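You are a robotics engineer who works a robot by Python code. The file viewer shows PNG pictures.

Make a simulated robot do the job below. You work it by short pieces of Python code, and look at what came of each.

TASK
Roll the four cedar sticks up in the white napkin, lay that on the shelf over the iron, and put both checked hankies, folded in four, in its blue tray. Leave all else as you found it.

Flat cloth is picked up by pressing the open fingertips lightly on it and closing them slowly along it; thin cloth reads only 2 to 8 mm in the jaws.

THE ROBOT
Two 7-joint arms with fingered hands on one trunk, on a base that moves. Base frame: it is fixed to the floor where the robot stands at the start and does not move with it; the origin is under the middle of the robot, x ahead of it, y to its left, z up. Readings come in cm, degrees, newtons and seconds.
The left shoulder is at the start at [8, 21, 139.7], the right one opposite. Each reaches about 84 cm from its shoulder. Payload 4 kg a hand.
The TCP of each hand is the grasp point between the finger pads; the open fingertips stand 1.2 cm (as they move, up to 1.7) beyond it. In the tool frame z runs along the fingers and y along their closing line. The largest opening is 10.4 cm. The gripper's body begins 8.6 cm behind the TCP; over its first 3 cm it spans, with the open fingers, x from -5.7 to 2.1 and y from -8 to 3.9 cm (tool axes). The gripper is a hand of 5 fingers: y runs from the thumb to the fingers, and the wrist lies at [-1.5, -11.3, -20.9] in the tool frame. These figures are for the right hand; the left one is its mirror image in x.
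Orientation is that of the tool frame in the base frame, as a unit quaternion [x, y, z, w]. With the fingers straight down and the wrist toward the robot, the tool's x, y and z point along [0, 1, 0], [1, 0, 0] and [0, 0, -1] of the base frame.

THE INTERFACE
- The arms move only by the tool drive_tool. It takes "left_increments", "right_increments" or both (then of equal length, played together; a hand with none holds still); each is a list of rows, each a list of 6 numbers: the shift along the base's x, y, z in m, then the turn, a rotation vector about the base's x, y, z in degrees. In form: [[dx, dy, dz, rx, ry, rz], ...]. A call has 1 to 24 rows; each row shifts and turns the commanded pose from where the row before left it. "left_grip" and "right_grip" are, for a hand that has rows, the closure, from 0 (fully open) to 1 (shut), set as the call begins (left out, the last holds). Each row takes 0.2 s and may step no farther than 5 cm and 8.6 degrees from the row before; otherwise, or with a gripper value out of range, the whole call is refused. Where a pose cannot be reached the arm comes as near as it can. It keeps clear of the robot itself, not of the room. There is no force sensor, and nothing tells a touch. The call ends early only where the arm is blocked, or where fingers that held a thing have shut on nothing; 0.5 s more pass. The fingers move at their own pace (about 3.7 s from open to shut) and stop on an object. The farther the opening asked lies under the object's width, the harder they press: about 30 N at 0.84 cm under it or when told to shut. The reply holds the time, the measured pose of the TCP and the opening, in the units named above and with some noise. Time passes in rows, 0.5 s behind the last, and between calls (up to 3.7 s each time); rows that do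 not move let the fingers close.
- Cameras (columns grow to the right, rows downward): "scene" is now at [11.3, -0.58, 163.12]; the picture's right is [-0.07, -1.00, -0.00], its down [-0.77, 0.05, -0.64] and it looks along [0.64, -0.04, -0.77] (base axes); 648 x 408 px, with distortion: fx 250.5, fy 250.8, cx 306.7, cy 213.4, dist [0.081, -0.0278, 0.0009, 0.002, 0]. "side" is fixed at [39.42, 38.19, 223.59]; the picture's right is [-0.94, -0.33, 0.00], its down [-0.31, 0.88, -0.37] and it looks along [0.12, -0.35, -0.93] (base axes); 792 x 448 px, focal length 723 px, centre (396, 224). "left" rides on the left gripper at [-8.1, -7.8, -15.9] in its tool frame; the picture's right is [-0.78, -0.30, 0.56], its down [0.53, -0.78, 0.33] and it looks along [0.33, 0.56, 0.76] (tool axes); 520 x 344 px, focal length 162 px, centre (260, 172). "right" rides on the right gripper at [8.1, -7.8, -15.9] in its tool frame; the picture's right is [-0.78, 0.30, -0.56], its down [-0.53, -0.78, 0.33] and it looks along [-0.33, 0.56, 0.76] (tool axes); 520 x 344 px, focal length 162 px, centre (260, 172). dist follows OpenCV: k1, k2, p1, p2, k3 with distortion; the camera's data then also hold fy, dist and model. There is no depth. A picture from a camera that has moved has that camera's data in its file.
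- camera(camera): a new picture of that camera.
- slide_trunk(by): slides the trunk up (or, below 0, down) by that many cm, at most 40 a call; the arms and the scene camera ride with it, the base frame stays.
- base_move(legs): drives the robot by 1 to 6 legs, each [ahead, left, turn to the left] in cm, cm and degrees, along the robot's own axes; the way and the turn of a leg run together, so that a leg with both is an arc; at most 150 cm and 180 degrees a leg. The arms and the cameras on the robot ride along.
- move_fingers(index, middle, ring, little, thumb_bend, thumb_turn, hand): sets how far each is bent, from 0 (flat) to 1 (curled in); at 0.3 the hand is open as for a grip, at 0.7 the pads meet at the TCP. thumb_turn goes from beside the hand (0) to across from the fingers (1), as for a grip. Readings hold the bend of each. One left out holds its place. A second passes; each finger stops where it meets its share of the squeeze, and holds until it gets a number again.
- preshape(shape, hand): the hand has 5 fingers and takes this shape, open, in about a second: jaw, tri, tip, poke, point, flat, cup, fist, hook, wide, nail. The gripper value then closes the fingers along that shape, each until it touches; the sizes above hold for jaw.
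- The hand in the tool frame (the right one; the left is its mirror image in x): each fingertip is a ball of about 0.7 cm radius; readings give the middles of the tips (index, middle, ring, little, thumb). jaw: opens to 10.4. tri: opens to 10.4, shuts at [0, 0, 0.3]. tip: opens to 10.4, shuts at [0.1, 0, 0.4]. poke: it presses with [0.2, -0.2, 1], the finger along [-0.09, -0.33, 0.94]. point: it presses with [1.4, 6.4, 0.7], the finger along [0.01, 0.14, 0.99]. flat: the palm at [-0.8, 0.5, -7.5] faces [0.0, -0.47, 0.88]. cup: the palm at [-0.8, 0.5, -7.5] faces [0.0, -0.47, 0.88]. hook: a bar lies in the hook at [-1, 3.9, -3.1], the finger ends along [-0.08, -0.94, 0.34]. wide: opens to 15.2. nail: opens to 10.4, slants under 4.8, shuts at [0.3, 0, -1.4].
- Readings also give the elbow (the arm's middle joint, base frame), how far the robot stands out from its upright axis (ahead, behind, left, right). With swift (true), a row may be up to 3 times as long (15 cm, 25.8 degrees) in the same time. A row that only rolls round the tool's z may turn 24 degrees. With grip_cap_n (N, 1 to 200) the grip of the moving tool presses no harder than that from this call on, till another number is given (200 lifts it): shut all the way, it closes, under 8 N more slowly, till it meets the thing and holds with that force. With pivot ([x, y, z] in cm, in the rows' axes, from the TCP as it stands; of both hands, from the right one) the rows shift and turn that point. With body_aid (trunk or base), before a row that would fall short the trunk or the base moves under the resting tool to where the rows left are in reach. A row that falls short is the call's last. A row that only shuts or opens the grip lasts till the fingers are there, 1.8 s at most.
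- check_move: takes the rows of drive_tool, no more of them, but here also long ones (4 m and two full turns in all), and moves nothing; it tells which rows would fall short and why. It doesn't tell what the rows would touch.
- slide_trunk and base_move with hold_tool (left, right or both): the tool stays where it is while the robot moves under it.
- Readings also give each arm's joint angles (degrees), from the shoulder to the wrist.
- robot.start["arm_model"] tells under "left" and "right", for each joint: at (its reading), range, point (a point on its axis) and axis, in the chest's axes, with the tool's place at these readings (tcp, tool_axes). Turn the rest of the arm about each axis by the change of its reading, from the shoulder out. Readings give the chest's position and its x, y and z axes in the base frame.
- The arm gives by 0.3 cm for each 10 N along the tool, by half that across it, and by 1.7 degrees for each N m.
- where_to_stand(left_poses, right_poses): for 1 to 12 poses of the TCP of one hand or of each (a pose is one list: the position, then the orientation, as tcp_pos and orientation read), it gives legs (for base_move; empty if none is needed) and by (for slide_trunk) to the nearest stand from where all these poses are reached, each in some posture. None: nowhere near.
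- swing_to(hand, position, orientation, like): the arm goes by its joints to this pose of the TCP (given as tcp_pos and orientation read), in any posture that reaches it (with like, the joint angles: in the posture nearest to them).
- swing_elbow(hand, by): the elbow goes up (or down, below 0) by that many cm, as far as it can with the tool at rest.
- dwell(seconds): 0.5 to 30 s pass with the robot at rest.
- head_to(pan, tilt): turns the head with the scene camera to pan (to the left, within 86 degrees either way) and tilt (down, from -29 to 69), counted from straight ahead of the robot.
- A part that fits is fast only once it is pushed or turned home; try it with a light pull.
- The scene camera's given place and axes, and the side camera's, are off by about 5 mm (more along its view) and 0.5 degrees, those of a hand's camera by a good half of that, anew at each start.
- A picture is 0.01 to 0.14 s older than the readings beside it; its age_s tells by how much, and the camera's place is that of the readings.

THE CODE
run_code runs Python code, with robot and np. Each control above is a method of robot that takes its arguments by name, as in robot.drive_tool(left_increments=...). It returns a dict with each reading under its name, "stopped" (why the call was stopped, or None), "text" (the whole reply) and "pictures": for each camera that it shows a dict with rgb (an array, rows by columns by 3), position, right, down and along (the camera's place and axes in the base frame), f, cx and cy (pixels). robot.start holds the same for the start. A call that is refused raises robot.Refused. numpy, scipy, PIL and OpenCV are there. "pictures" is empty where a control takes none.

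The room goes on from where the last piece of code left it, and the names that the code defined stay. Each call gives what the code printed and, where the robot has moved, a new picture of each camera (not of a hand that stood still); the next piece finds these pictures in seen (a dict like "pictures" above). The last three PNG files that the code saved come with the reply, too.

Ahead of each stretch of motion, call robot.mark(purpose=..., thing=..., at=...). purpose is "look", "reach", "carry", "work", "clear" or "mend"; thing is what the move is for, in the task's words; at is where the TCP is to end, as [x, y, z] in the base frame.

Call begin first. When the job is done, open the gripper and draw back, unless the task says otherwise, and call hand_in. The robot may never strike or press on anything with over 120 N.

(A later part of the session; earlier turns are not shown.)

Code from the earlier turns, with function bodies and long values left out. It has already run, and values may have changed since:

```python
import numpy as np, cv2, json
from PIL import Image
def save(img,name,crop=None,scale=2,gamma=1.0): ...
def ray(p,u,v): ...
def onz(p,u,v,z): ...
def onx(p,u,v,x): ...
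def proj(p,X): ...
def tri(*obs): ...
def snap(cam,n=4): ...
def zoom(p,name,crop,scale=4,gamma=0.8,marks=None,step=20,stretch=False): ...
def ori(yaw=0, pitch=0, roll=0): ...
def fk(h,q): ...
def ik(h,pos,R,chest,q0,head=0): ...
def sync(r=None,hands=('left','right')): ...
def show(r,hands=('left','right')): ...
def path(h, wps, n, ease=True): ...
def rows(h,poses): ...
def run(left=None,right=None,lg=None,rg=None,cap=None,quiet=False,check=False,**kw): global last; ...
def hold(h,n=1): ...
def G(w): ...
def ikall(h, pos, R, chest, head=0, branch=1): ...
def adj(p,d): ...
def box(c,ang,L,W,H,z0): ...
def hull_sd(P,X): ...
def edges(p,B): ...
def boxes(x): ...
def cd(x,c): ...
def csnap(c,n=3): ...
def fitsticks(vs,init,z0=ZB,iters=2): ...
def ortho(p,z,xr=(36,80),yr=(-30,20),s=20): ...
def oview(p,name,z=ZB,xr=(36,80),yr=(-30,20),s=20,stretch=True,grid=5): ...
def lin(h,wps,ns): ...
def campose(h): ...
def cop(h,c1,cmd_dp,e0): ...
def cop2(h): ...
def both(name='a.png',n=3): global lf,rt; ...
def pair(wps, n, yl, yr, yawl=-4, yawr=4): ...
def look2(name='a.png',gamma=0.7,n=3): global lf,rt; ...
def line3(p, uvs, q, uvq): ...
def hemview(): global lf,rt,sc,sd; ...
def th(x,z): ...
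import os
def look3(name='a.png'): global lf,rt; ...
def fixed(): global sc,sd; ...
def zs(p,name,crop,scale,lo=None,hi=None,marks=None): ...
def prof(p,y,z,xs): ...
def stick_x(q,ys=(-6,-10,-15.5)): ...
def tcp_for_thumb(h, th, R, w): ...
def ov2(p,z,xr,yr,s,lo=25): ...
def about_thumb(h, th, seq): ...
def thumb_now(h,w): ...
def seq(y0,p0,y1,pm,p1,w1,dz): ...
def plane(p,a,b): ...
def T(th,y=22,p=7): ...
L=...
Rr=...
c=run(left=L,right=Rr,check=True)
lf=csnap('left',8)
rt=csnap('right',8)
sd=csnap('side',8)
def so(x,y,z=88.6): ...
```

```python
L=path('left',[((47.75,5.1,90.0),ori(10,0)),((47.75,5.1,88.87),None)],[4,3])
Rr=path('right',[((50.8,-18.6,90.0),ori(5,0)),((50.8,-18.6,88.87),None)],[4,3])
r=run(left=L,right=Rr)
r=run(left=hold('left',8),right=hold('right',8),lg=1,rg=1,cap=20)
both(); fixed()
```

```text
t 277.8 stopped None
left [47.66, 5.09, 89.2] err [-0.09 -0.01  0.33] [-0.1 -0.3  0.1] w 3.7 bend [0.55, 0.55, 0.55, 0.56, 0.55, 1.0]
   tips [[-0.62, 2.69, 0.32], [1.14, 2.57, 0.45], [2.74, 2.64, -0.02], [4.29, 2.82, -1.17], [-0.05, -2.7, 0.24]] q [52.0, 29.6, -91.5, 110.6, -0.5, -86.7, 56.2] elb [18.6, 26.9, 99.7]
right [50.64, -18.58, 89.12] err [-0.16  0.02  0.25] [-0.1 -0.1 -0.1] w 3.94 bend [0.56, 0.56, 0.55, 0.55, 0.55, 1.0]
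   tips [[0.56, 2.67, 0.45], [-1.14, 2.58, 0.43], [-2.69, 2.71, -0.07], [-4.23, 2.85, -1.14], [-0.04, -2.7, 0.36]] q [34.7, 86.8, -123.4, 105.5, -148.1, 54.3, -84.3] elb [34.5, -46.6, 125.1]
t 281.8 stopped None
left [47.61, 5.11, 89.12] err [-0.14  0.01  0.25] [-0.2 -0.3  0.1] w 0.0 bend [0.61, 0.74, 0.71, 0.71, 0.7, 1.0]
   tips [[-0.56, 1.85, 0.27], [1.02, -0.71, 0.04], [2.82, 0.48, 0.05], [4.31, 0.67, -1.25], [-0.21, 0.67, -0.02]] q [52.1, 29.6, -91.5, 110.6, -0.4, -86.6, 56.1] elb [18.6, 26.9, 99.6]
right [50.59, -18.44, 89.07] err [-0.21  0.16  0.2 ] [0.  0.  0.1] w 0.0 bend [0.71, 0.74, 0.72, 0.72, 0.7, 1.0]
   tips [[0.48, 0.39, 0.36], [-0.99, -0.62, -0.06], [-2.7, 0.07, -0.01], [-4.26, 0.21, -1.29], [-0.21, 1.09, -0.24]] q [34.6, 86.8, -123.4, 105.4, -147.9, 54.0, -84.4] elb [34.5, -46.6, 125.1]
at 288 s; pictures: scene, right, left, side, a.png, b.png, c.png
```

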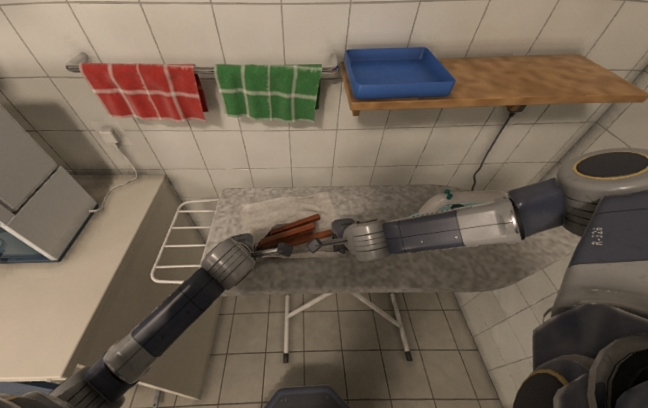

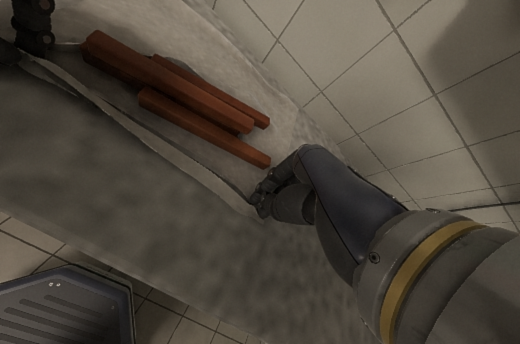

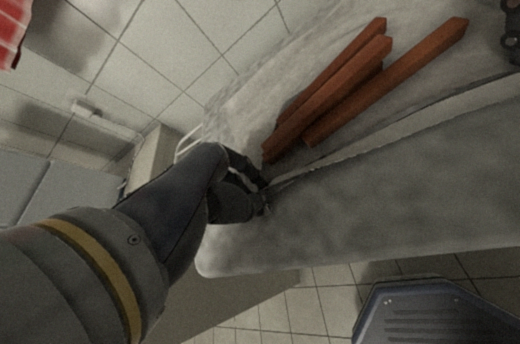

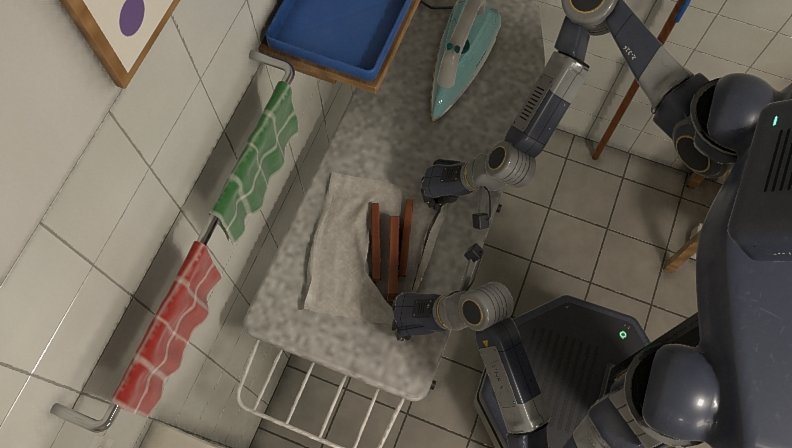

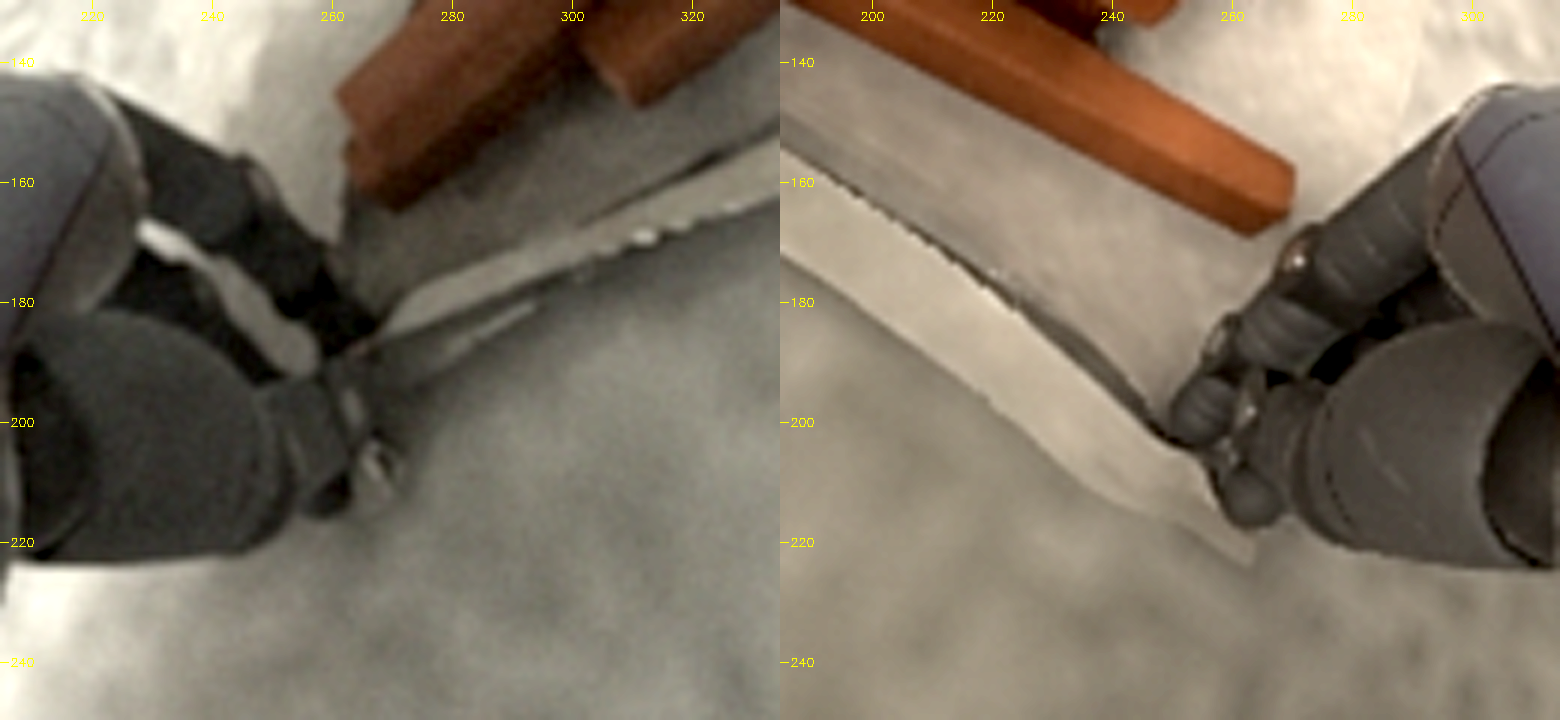

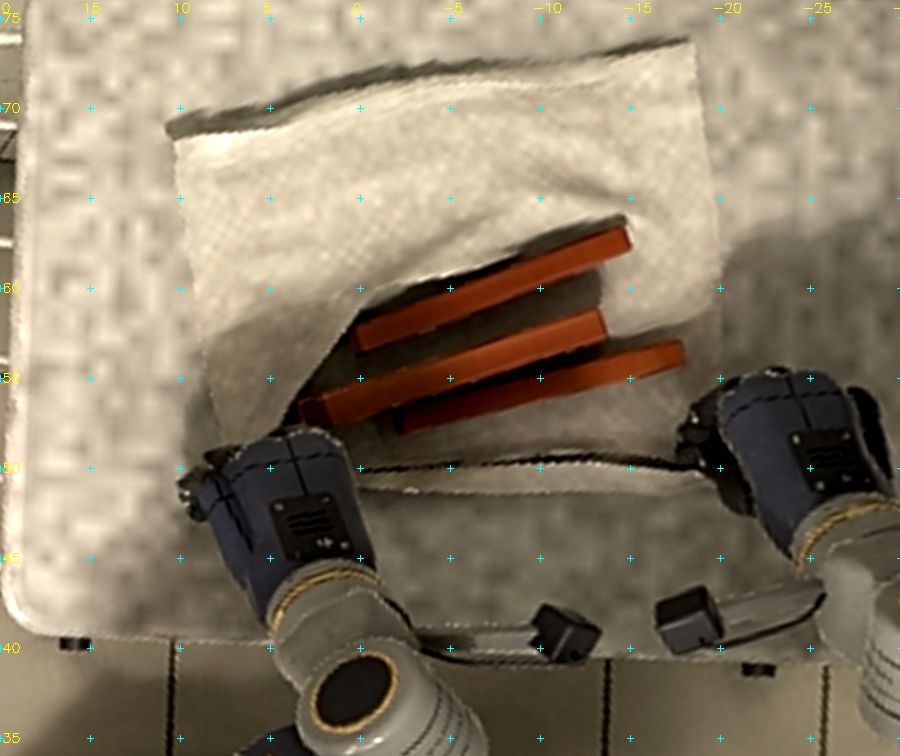

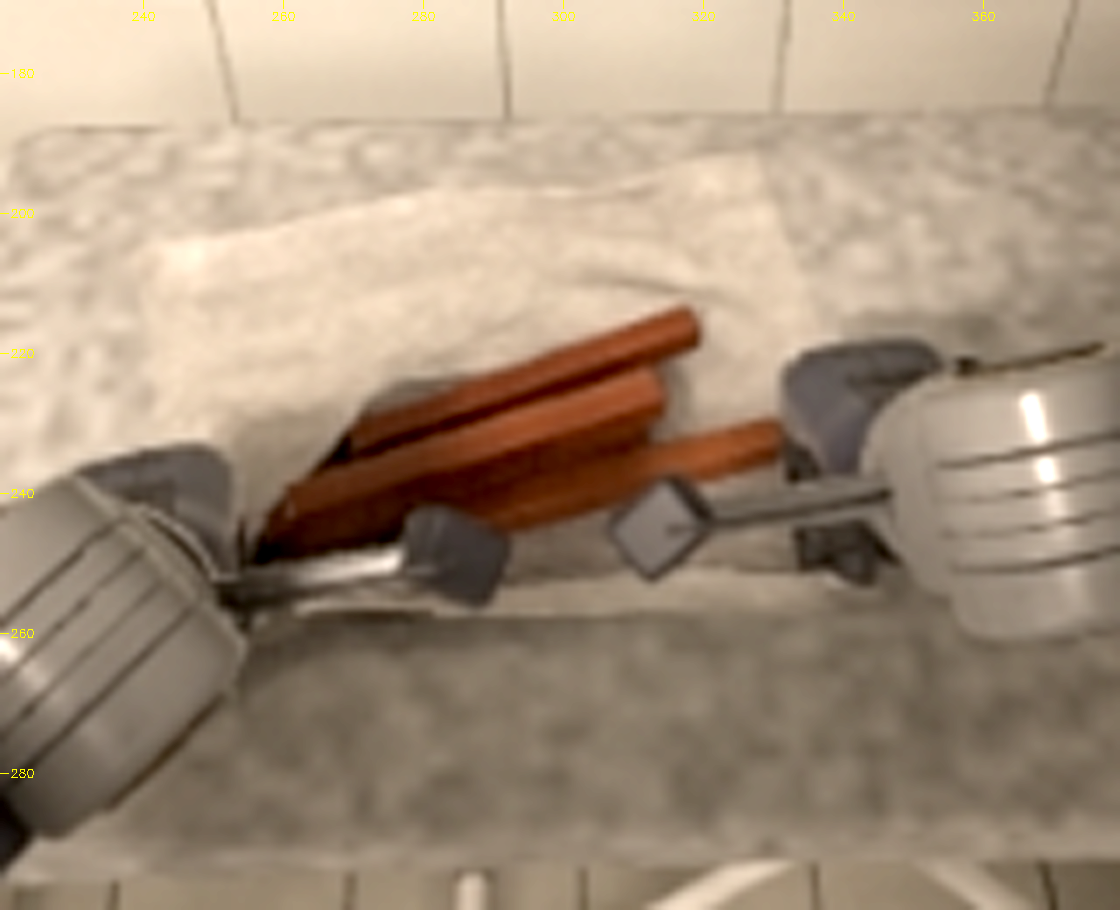

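```python
robot.mark(purpose='work',thing='white napkin: near flap over the sticks',at=[51,-18.6,91.2])
L=path('left',[((48.0,5.1,91.2),None)],3)
Rr=path('right',[((51.0,-18.6,91.2),None)],3)
r=run(left=L,right=Rr)
both(n=2); look2('b.png',n=2)
```

```text
t 289.2 stopped None
left [47.88, 5.06, 91.23] err [-0.12 -0.04  0.03] [-0.1  0.1 -0. ] w 0.0 bend [0.6, 0.74, 0.71, 0.71, 0.7, 1.0]
   tips [[-0.57, 2.0, 0.39], [1.02, -0.71, 0.04], [2.82, 0.48, 0.05], [4.31, 0.67, -1.25], [-0.2, 0.77, -0.17]] q [47.8, 31.6, -86.4, 112.4, 2.1, -90.9, 55.4] elb [20.0, 26.8, 100.0]
right [50.84, -18.6, 91.24] err [-0.16  0.    0.04] [-0.1  0.1 -0.1] w 0.0 bend [0.7, 0.74, 0.71, 0.71, 0.71, 1.0]
   tips [[0.71, 0.49, 0.45], [-1.07, -0.64, -0.07], [-2.7, 0.23, -0.05], [-4.27, 0.41, -1.23], [-0.1, 1.05, -0.23]] q [35.1, 90.5, -121.4, 107.4, -143.8, 54.7, -85.9] elb [34.4, -46.8, 126.9]
at 289 s; pictures: scene, right, left, side, a.png, b.png
```

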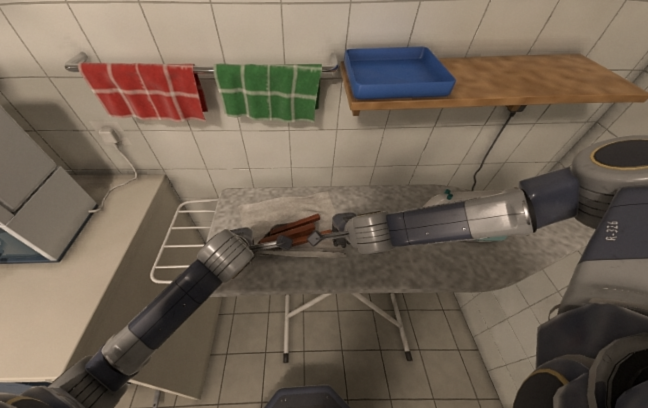

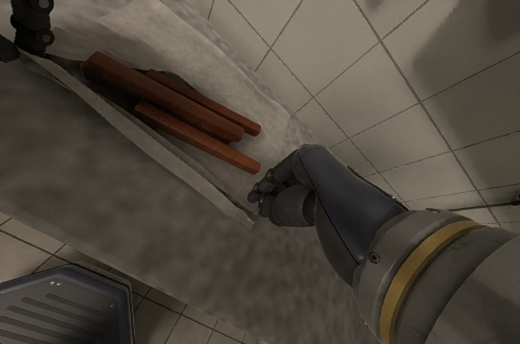

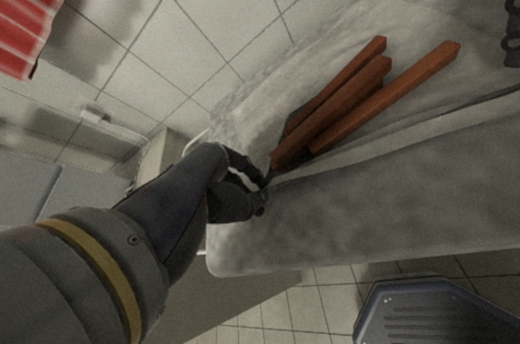

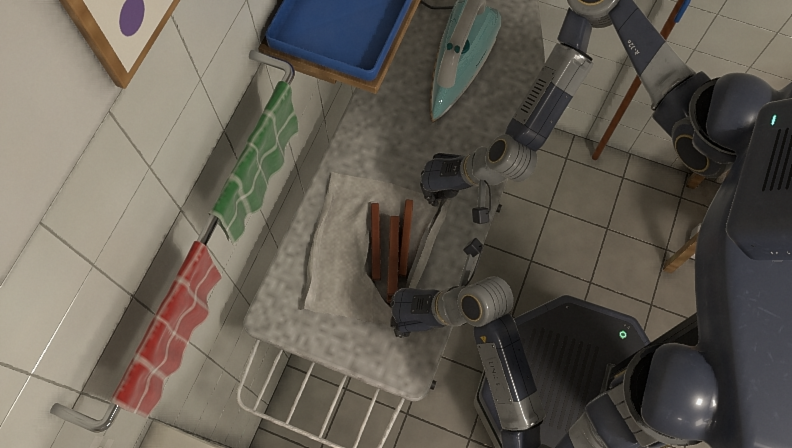

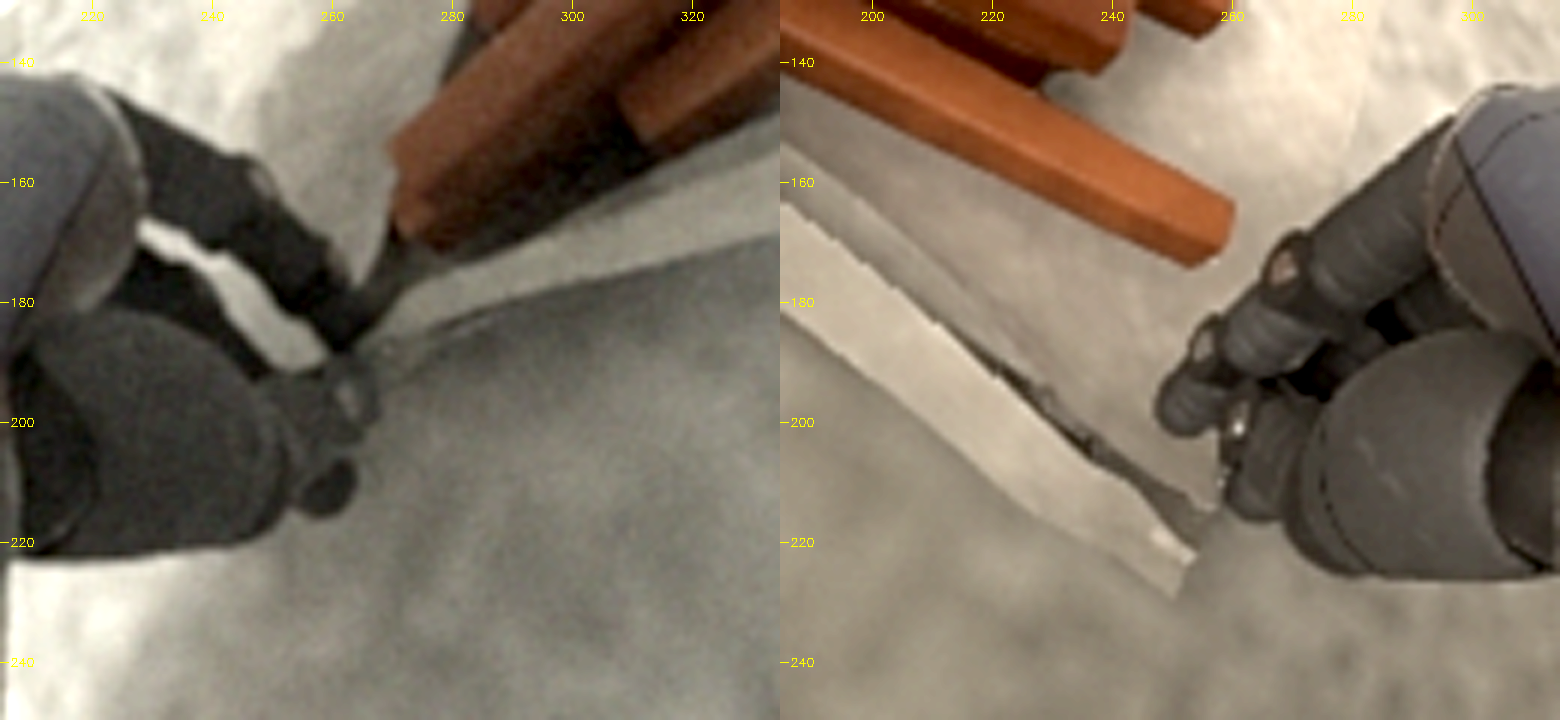

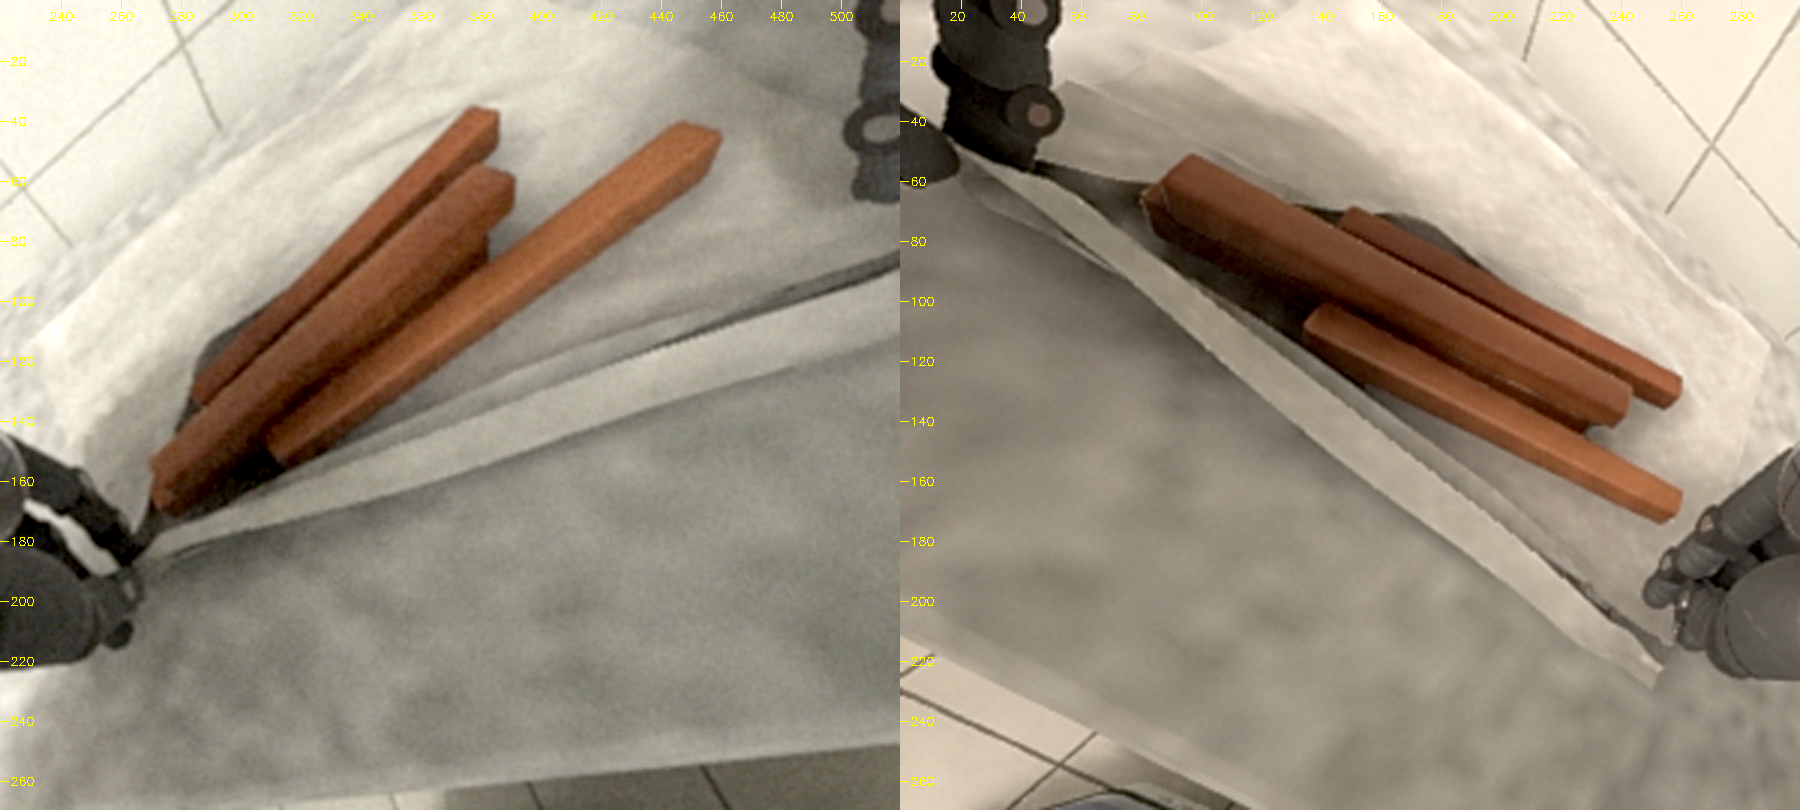

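```python
robot.mark(purpose='mend',thing='white napkin: near edge, right end',at=[50.6,-16.5,89.4])
L=path('left',[((50.4,5.0,93.1),ori(0,0))],7)
Rr=path('right',[((50.8,-16.6,92.3),ori(9,2))],7)
r=run(left=L,right=Rr,rg=G(3.7))
look2(n=2); fixed()
```

```text
t 291.1 stopped None
left [50.38, 5.03, 93.08] err [-0.02  0.03 -0.02] [ 0.2 -0.3 -0. ] w 0.0 bend [0.6, 0.74, 0.71, 0.71, 0.7, 1.0]
   tips [[-0.57, 2.0, 0.39], [1.02, -0.71, 0.04], [2.82, 0.48, 0.05], [4.31, 0.67, -1.25], [-0.2, 0.77, -0.17]] q [46.3, 37.4, -81.2, 110.5, 12.3, -85.8, 45.6] elb [22.0, 28.3, 101.7]
right [50.72, -16.54, 92.37] err [-0.08  0.06  0.07] [-0.1 -0.2  0.1] w 3.86 bend [0.56, 0.55, 0.56, 0.56, 0.54, 1.0]
   tips [[0.6, 2.54, 0.37], [-1.1, 2.62, 0.37], [-2.68, 2.6, 0.0], [-4.17, 2.81, -1.34], [-0.04, -2.72, 0.24]] q [33.5, 91.0, -120.5, 108.9, -146.0, 54.6, -86.0] elb [34.8, -46.1, 127.2]
at 291 s; pictures: scene, right, left, side, a.png, b.png, c.png
```

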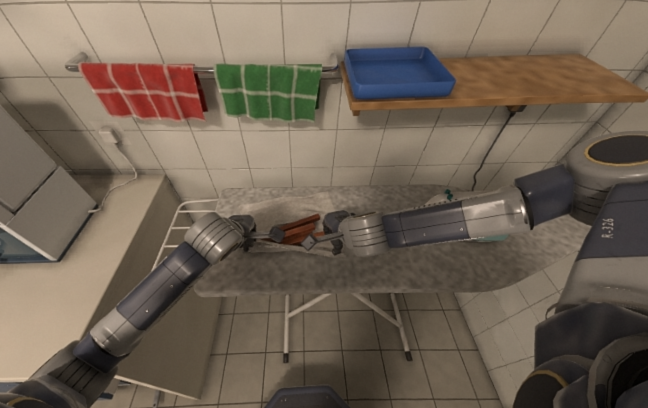

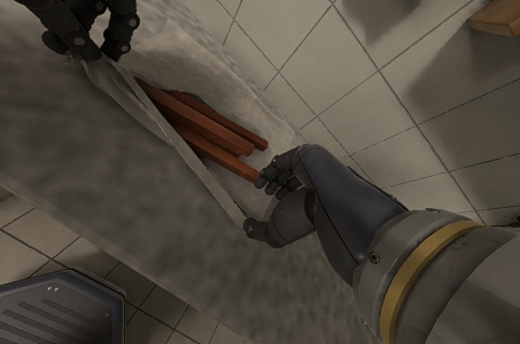

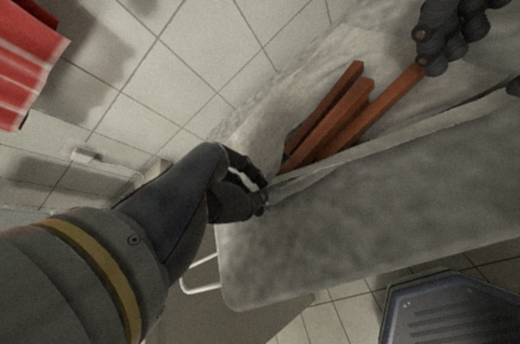

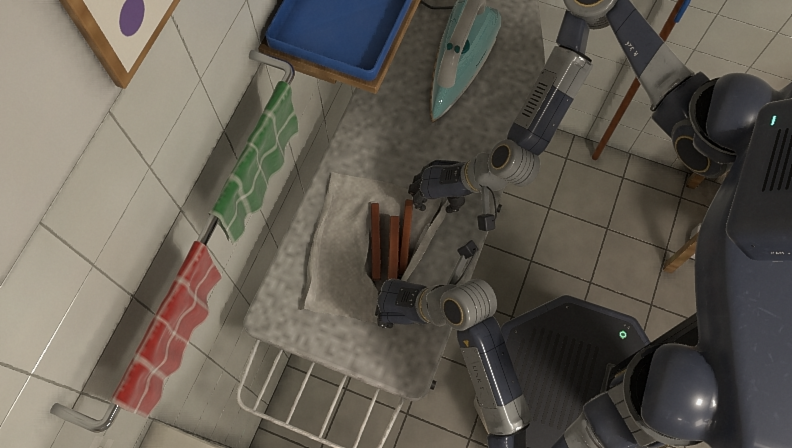

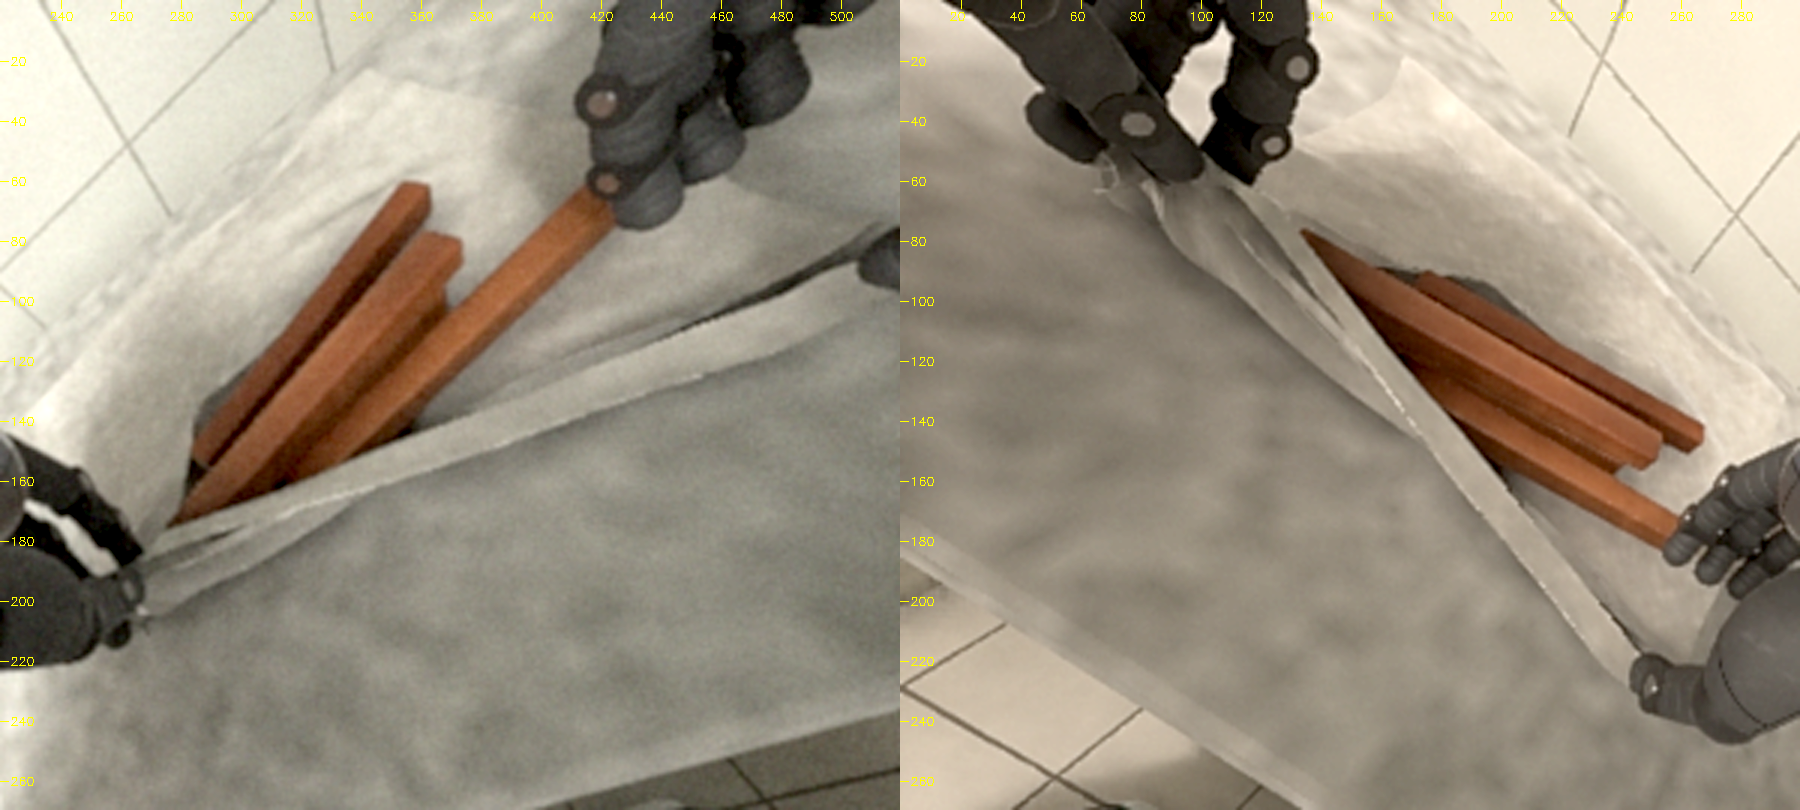

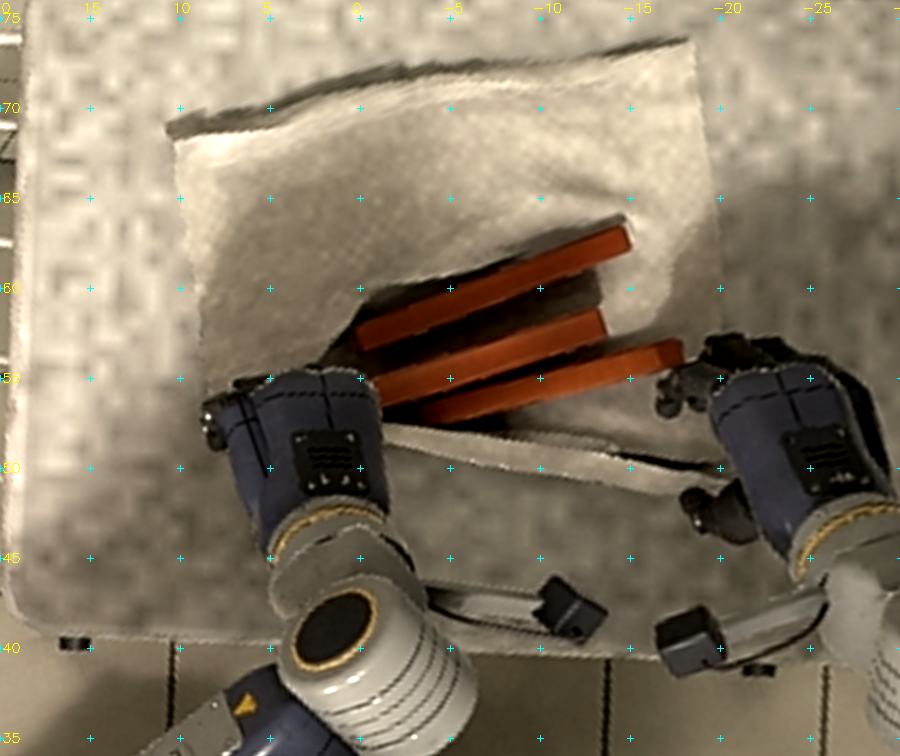

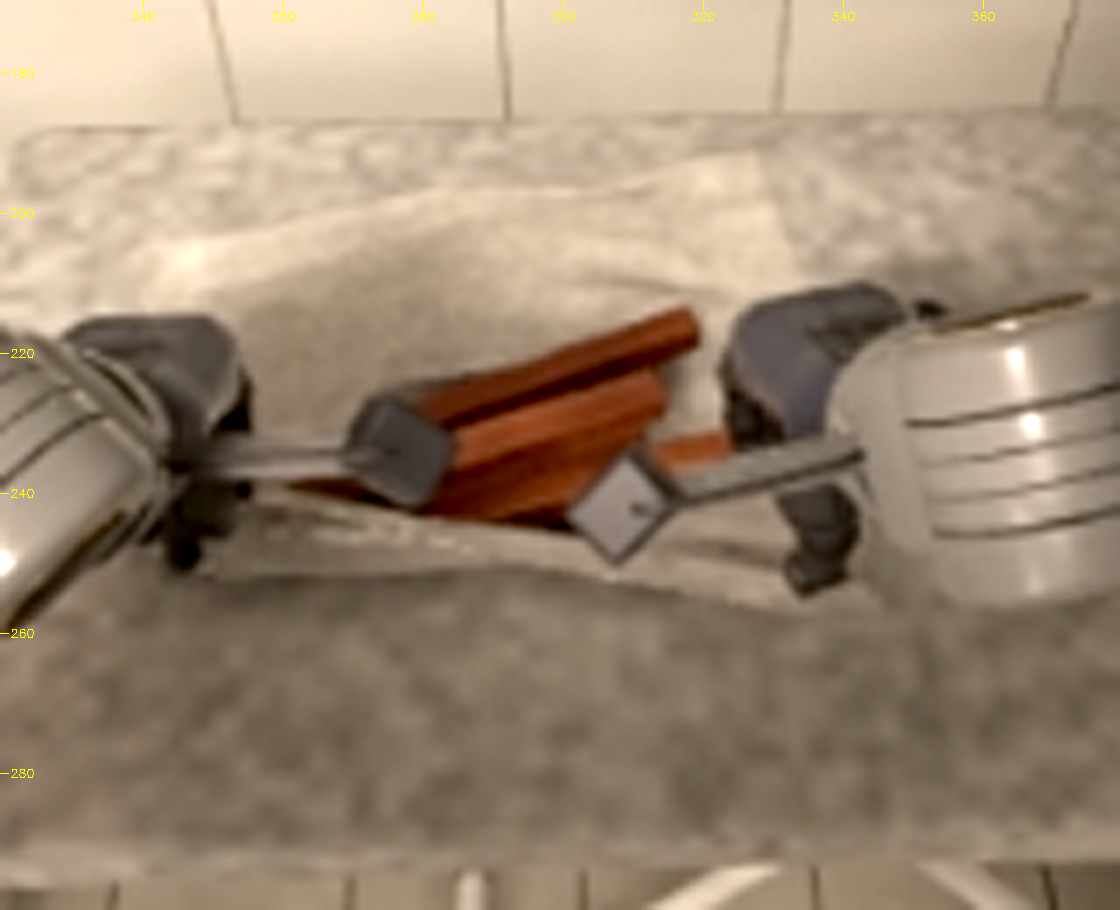

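```python
lf=csnap('left',6); rt=csnap('right',6); sd=csnap('side',6)
zoom(lf,'_1.png',(370,60,520,160),6,stretch=True,gamma=.9,step=10)
zoom(rt,'_2.png',(160,145,270,245),6,stretch=True,gamma=.9,step=10)
Image.fromarray(np.hstack([np.array(Image.open('_1.png')),np.array(Image.open('_2.png'))])).save('a.png')
os.remove('_1.png'); os.remove('_2.png')
oview(sd,'c.png',89,(45,60),(-24,2),40,True,2)
```

```text
at 291 s; pictures: a.png, c.png
```

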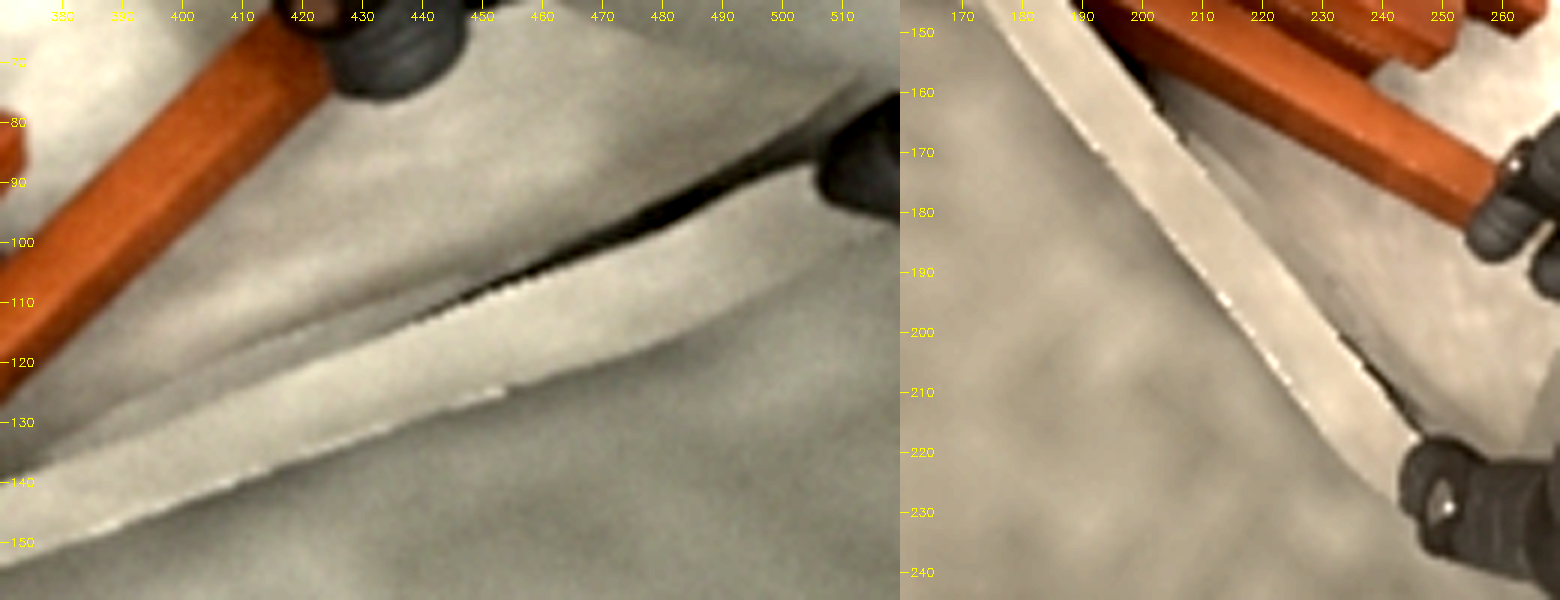

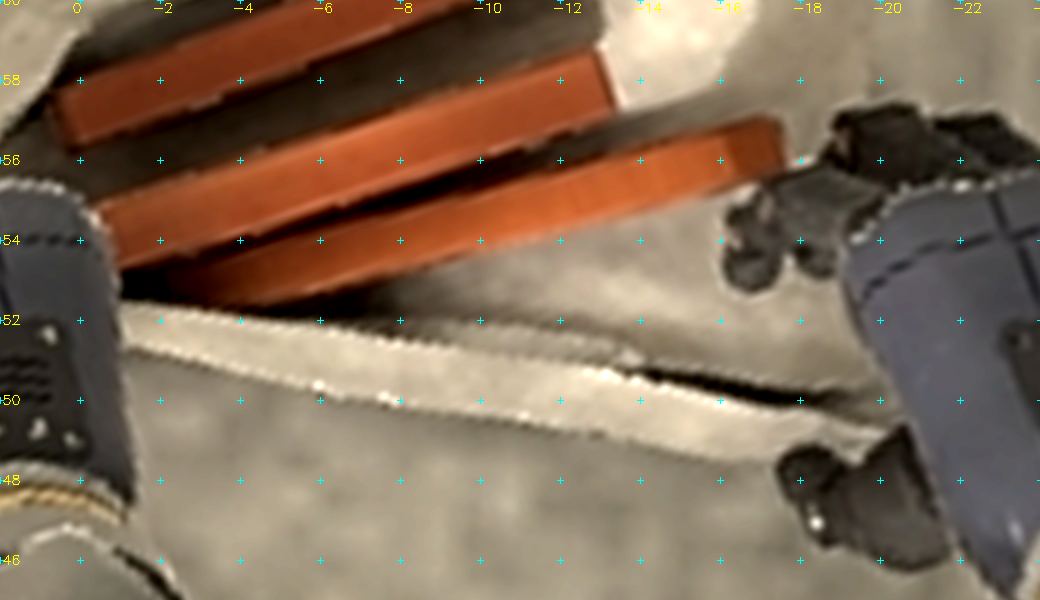

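```python
so=lambda x,y,z=89: tuple(proj(sd,np.array([[x,y,z]]))[0])
print('crest R',line3(rt,[(193,150),(207,169),(226,193),(244,214.5)],sd,[so(51.6,-7.5),so(50.0,-16.5)]))
print('edge R',line3(rt,[(178,150),(193,169),(213,194),(232,220)],sd,[so(50.2,-6.5),so(48.7,-15.5)]))
print('crest L',line3(lf,[(400,127),(440,113),(480,98)],sd,[so(51.6,-7.5),so(50.0,-16.5)]))
print('edge L',line3(lf,[(400,143),(440,128),(480,116)],sd,[so(50.2,-6.5),so(48.7,-15.5)]))
```

```text
crest R [array([51.41, -7.05, 90.76]), array([51.07, -9.65, 89.99]), array([ 50.51, -13.4 ,  89.27]), array([ 49.91, -17.14,  88.84])]
edge R [array([49.96, -6.11, 91.2 ]), array([49.65, -8.53, 90.52]), array([ 49.18, -12.12,  89.58]), array([ 48.71, -16.38,  87.87])]
crest L [array([ 50.83, -10.93,  90.03]), array([ 50.37, -14.33,  89.12]), array([ 49.92, -17.32,  88.57])]
edge L [array([ 49.53, -10.02,  89.62]), array([ 49.05, -13.25,  89.21]), array([ 48.69, -16.52,  87.87])]
at 291 s; pictures: none, as the robot has not moved
```

```python
def T(th,w,y=17,p=5): return (tcp_for_thumb('right',th,ori(y,p),w),ori(y,p))
Rr=path('right',[T((47.9,-12.6,91.0),3.8),T((47.9,-12.0,88.9),3.8)],[5,4])
L=path('left',[((50.4,5.0,93.1),ori(-19,0)),(None,None)],[5,4])
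c=run(left=L,right=Rr,check=True)
if 'every row' in c['text']:
    r=run(left=L,right=Rr)
    Rr=lin('right',[T((49.5,-11.9,88.88),2.3),T((49.5,-15.5,88.95),2.3,14)],[3,5])
    r=run(right=Rr,rg=G(2.3))
    both(n=2); look2('b.png',n=2)
```

```text
left rows 9 max step 0.0 3.8
right rows 9 max step 1.35 1.71
every row is in reach
left fingertips at the last pose, as now bent (base frame): [[52.0, 3.8, 92.7], [50.0, 6.2, 93.1], [51.7, 7.5, 93.1], [52.4, 8.8, 94.3], [51.0, 4.5, 93.2]]
right fingertips at the last pose, as now bent (base frame): [[52.5, -9.9, 89.3], [53.1, -11.5, 89.3], [53.5, -13.0, 89.7], [54.1, -14.4, 91.0], [47.7, -12.0, 88.9]]
t 293.5 stopped None
left [50.32, 5.0, 93.08] err [-0.08  0.   -0.02] [-0.3 -0.   0.3] w 0.0 bend [0.6, 0.74, 0.71, 0.71, 0.7, 1.0]
   tips [[-0.57, 2.0, 0.39], [1.02, -0.71, 0.04], [2.82, 0.48, 0.05], [4.31, 0.67, -1.25], [-0.2, 0.77, -0.17]] q [53.7, 41.4, -83.5, 109.7, 27.9, -75.2, 26.0] elb [21.1, 30.9, 103.0]
right [50.24, -11.15, 89.54] err [-0.11  0.1   0.11] [-0.1 -0.1  0.2] w 3.83 bend [0.56, 0.56, 0.56, 0.56, 0.54, 1.0]
   tips [[0.6, 2.54, 0.37], [-1.1, 2.62, 0.37], [-2.68, 2.6, 0.0], [-4.17, 2.81, -1.34], [-0.04, -2.72, 0.24]] q [26.2, 84.4, -122.5, 104.5, -155.3, 53.4, -84.8] elb [36.9, -42.9, 123.8]
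t 295.7 stopped None
right [51.16, -14.98, 89.43] err [-0.1   0.08  0.02] [ 0.   0.1 -0. ] w 2.3 bend [0.62, 0.61, 0.61, 0.61, 0.61, 1.0]
   tips [[0.6, 1.78, 0.37], [-1.05, 1.71, 0.38], [-2.68, 1.95, -0.01], [-4.3, 2.07, -1.22], [0.02, -1.89, 0.29]] q [32.1, 85.5, -124.0, 105.4, -156.3, 51.0, -84.5] elb [35.3, -45.5, 124.4]
at 296 s; pictures: scene, right, left, side, a.png, b.png
```

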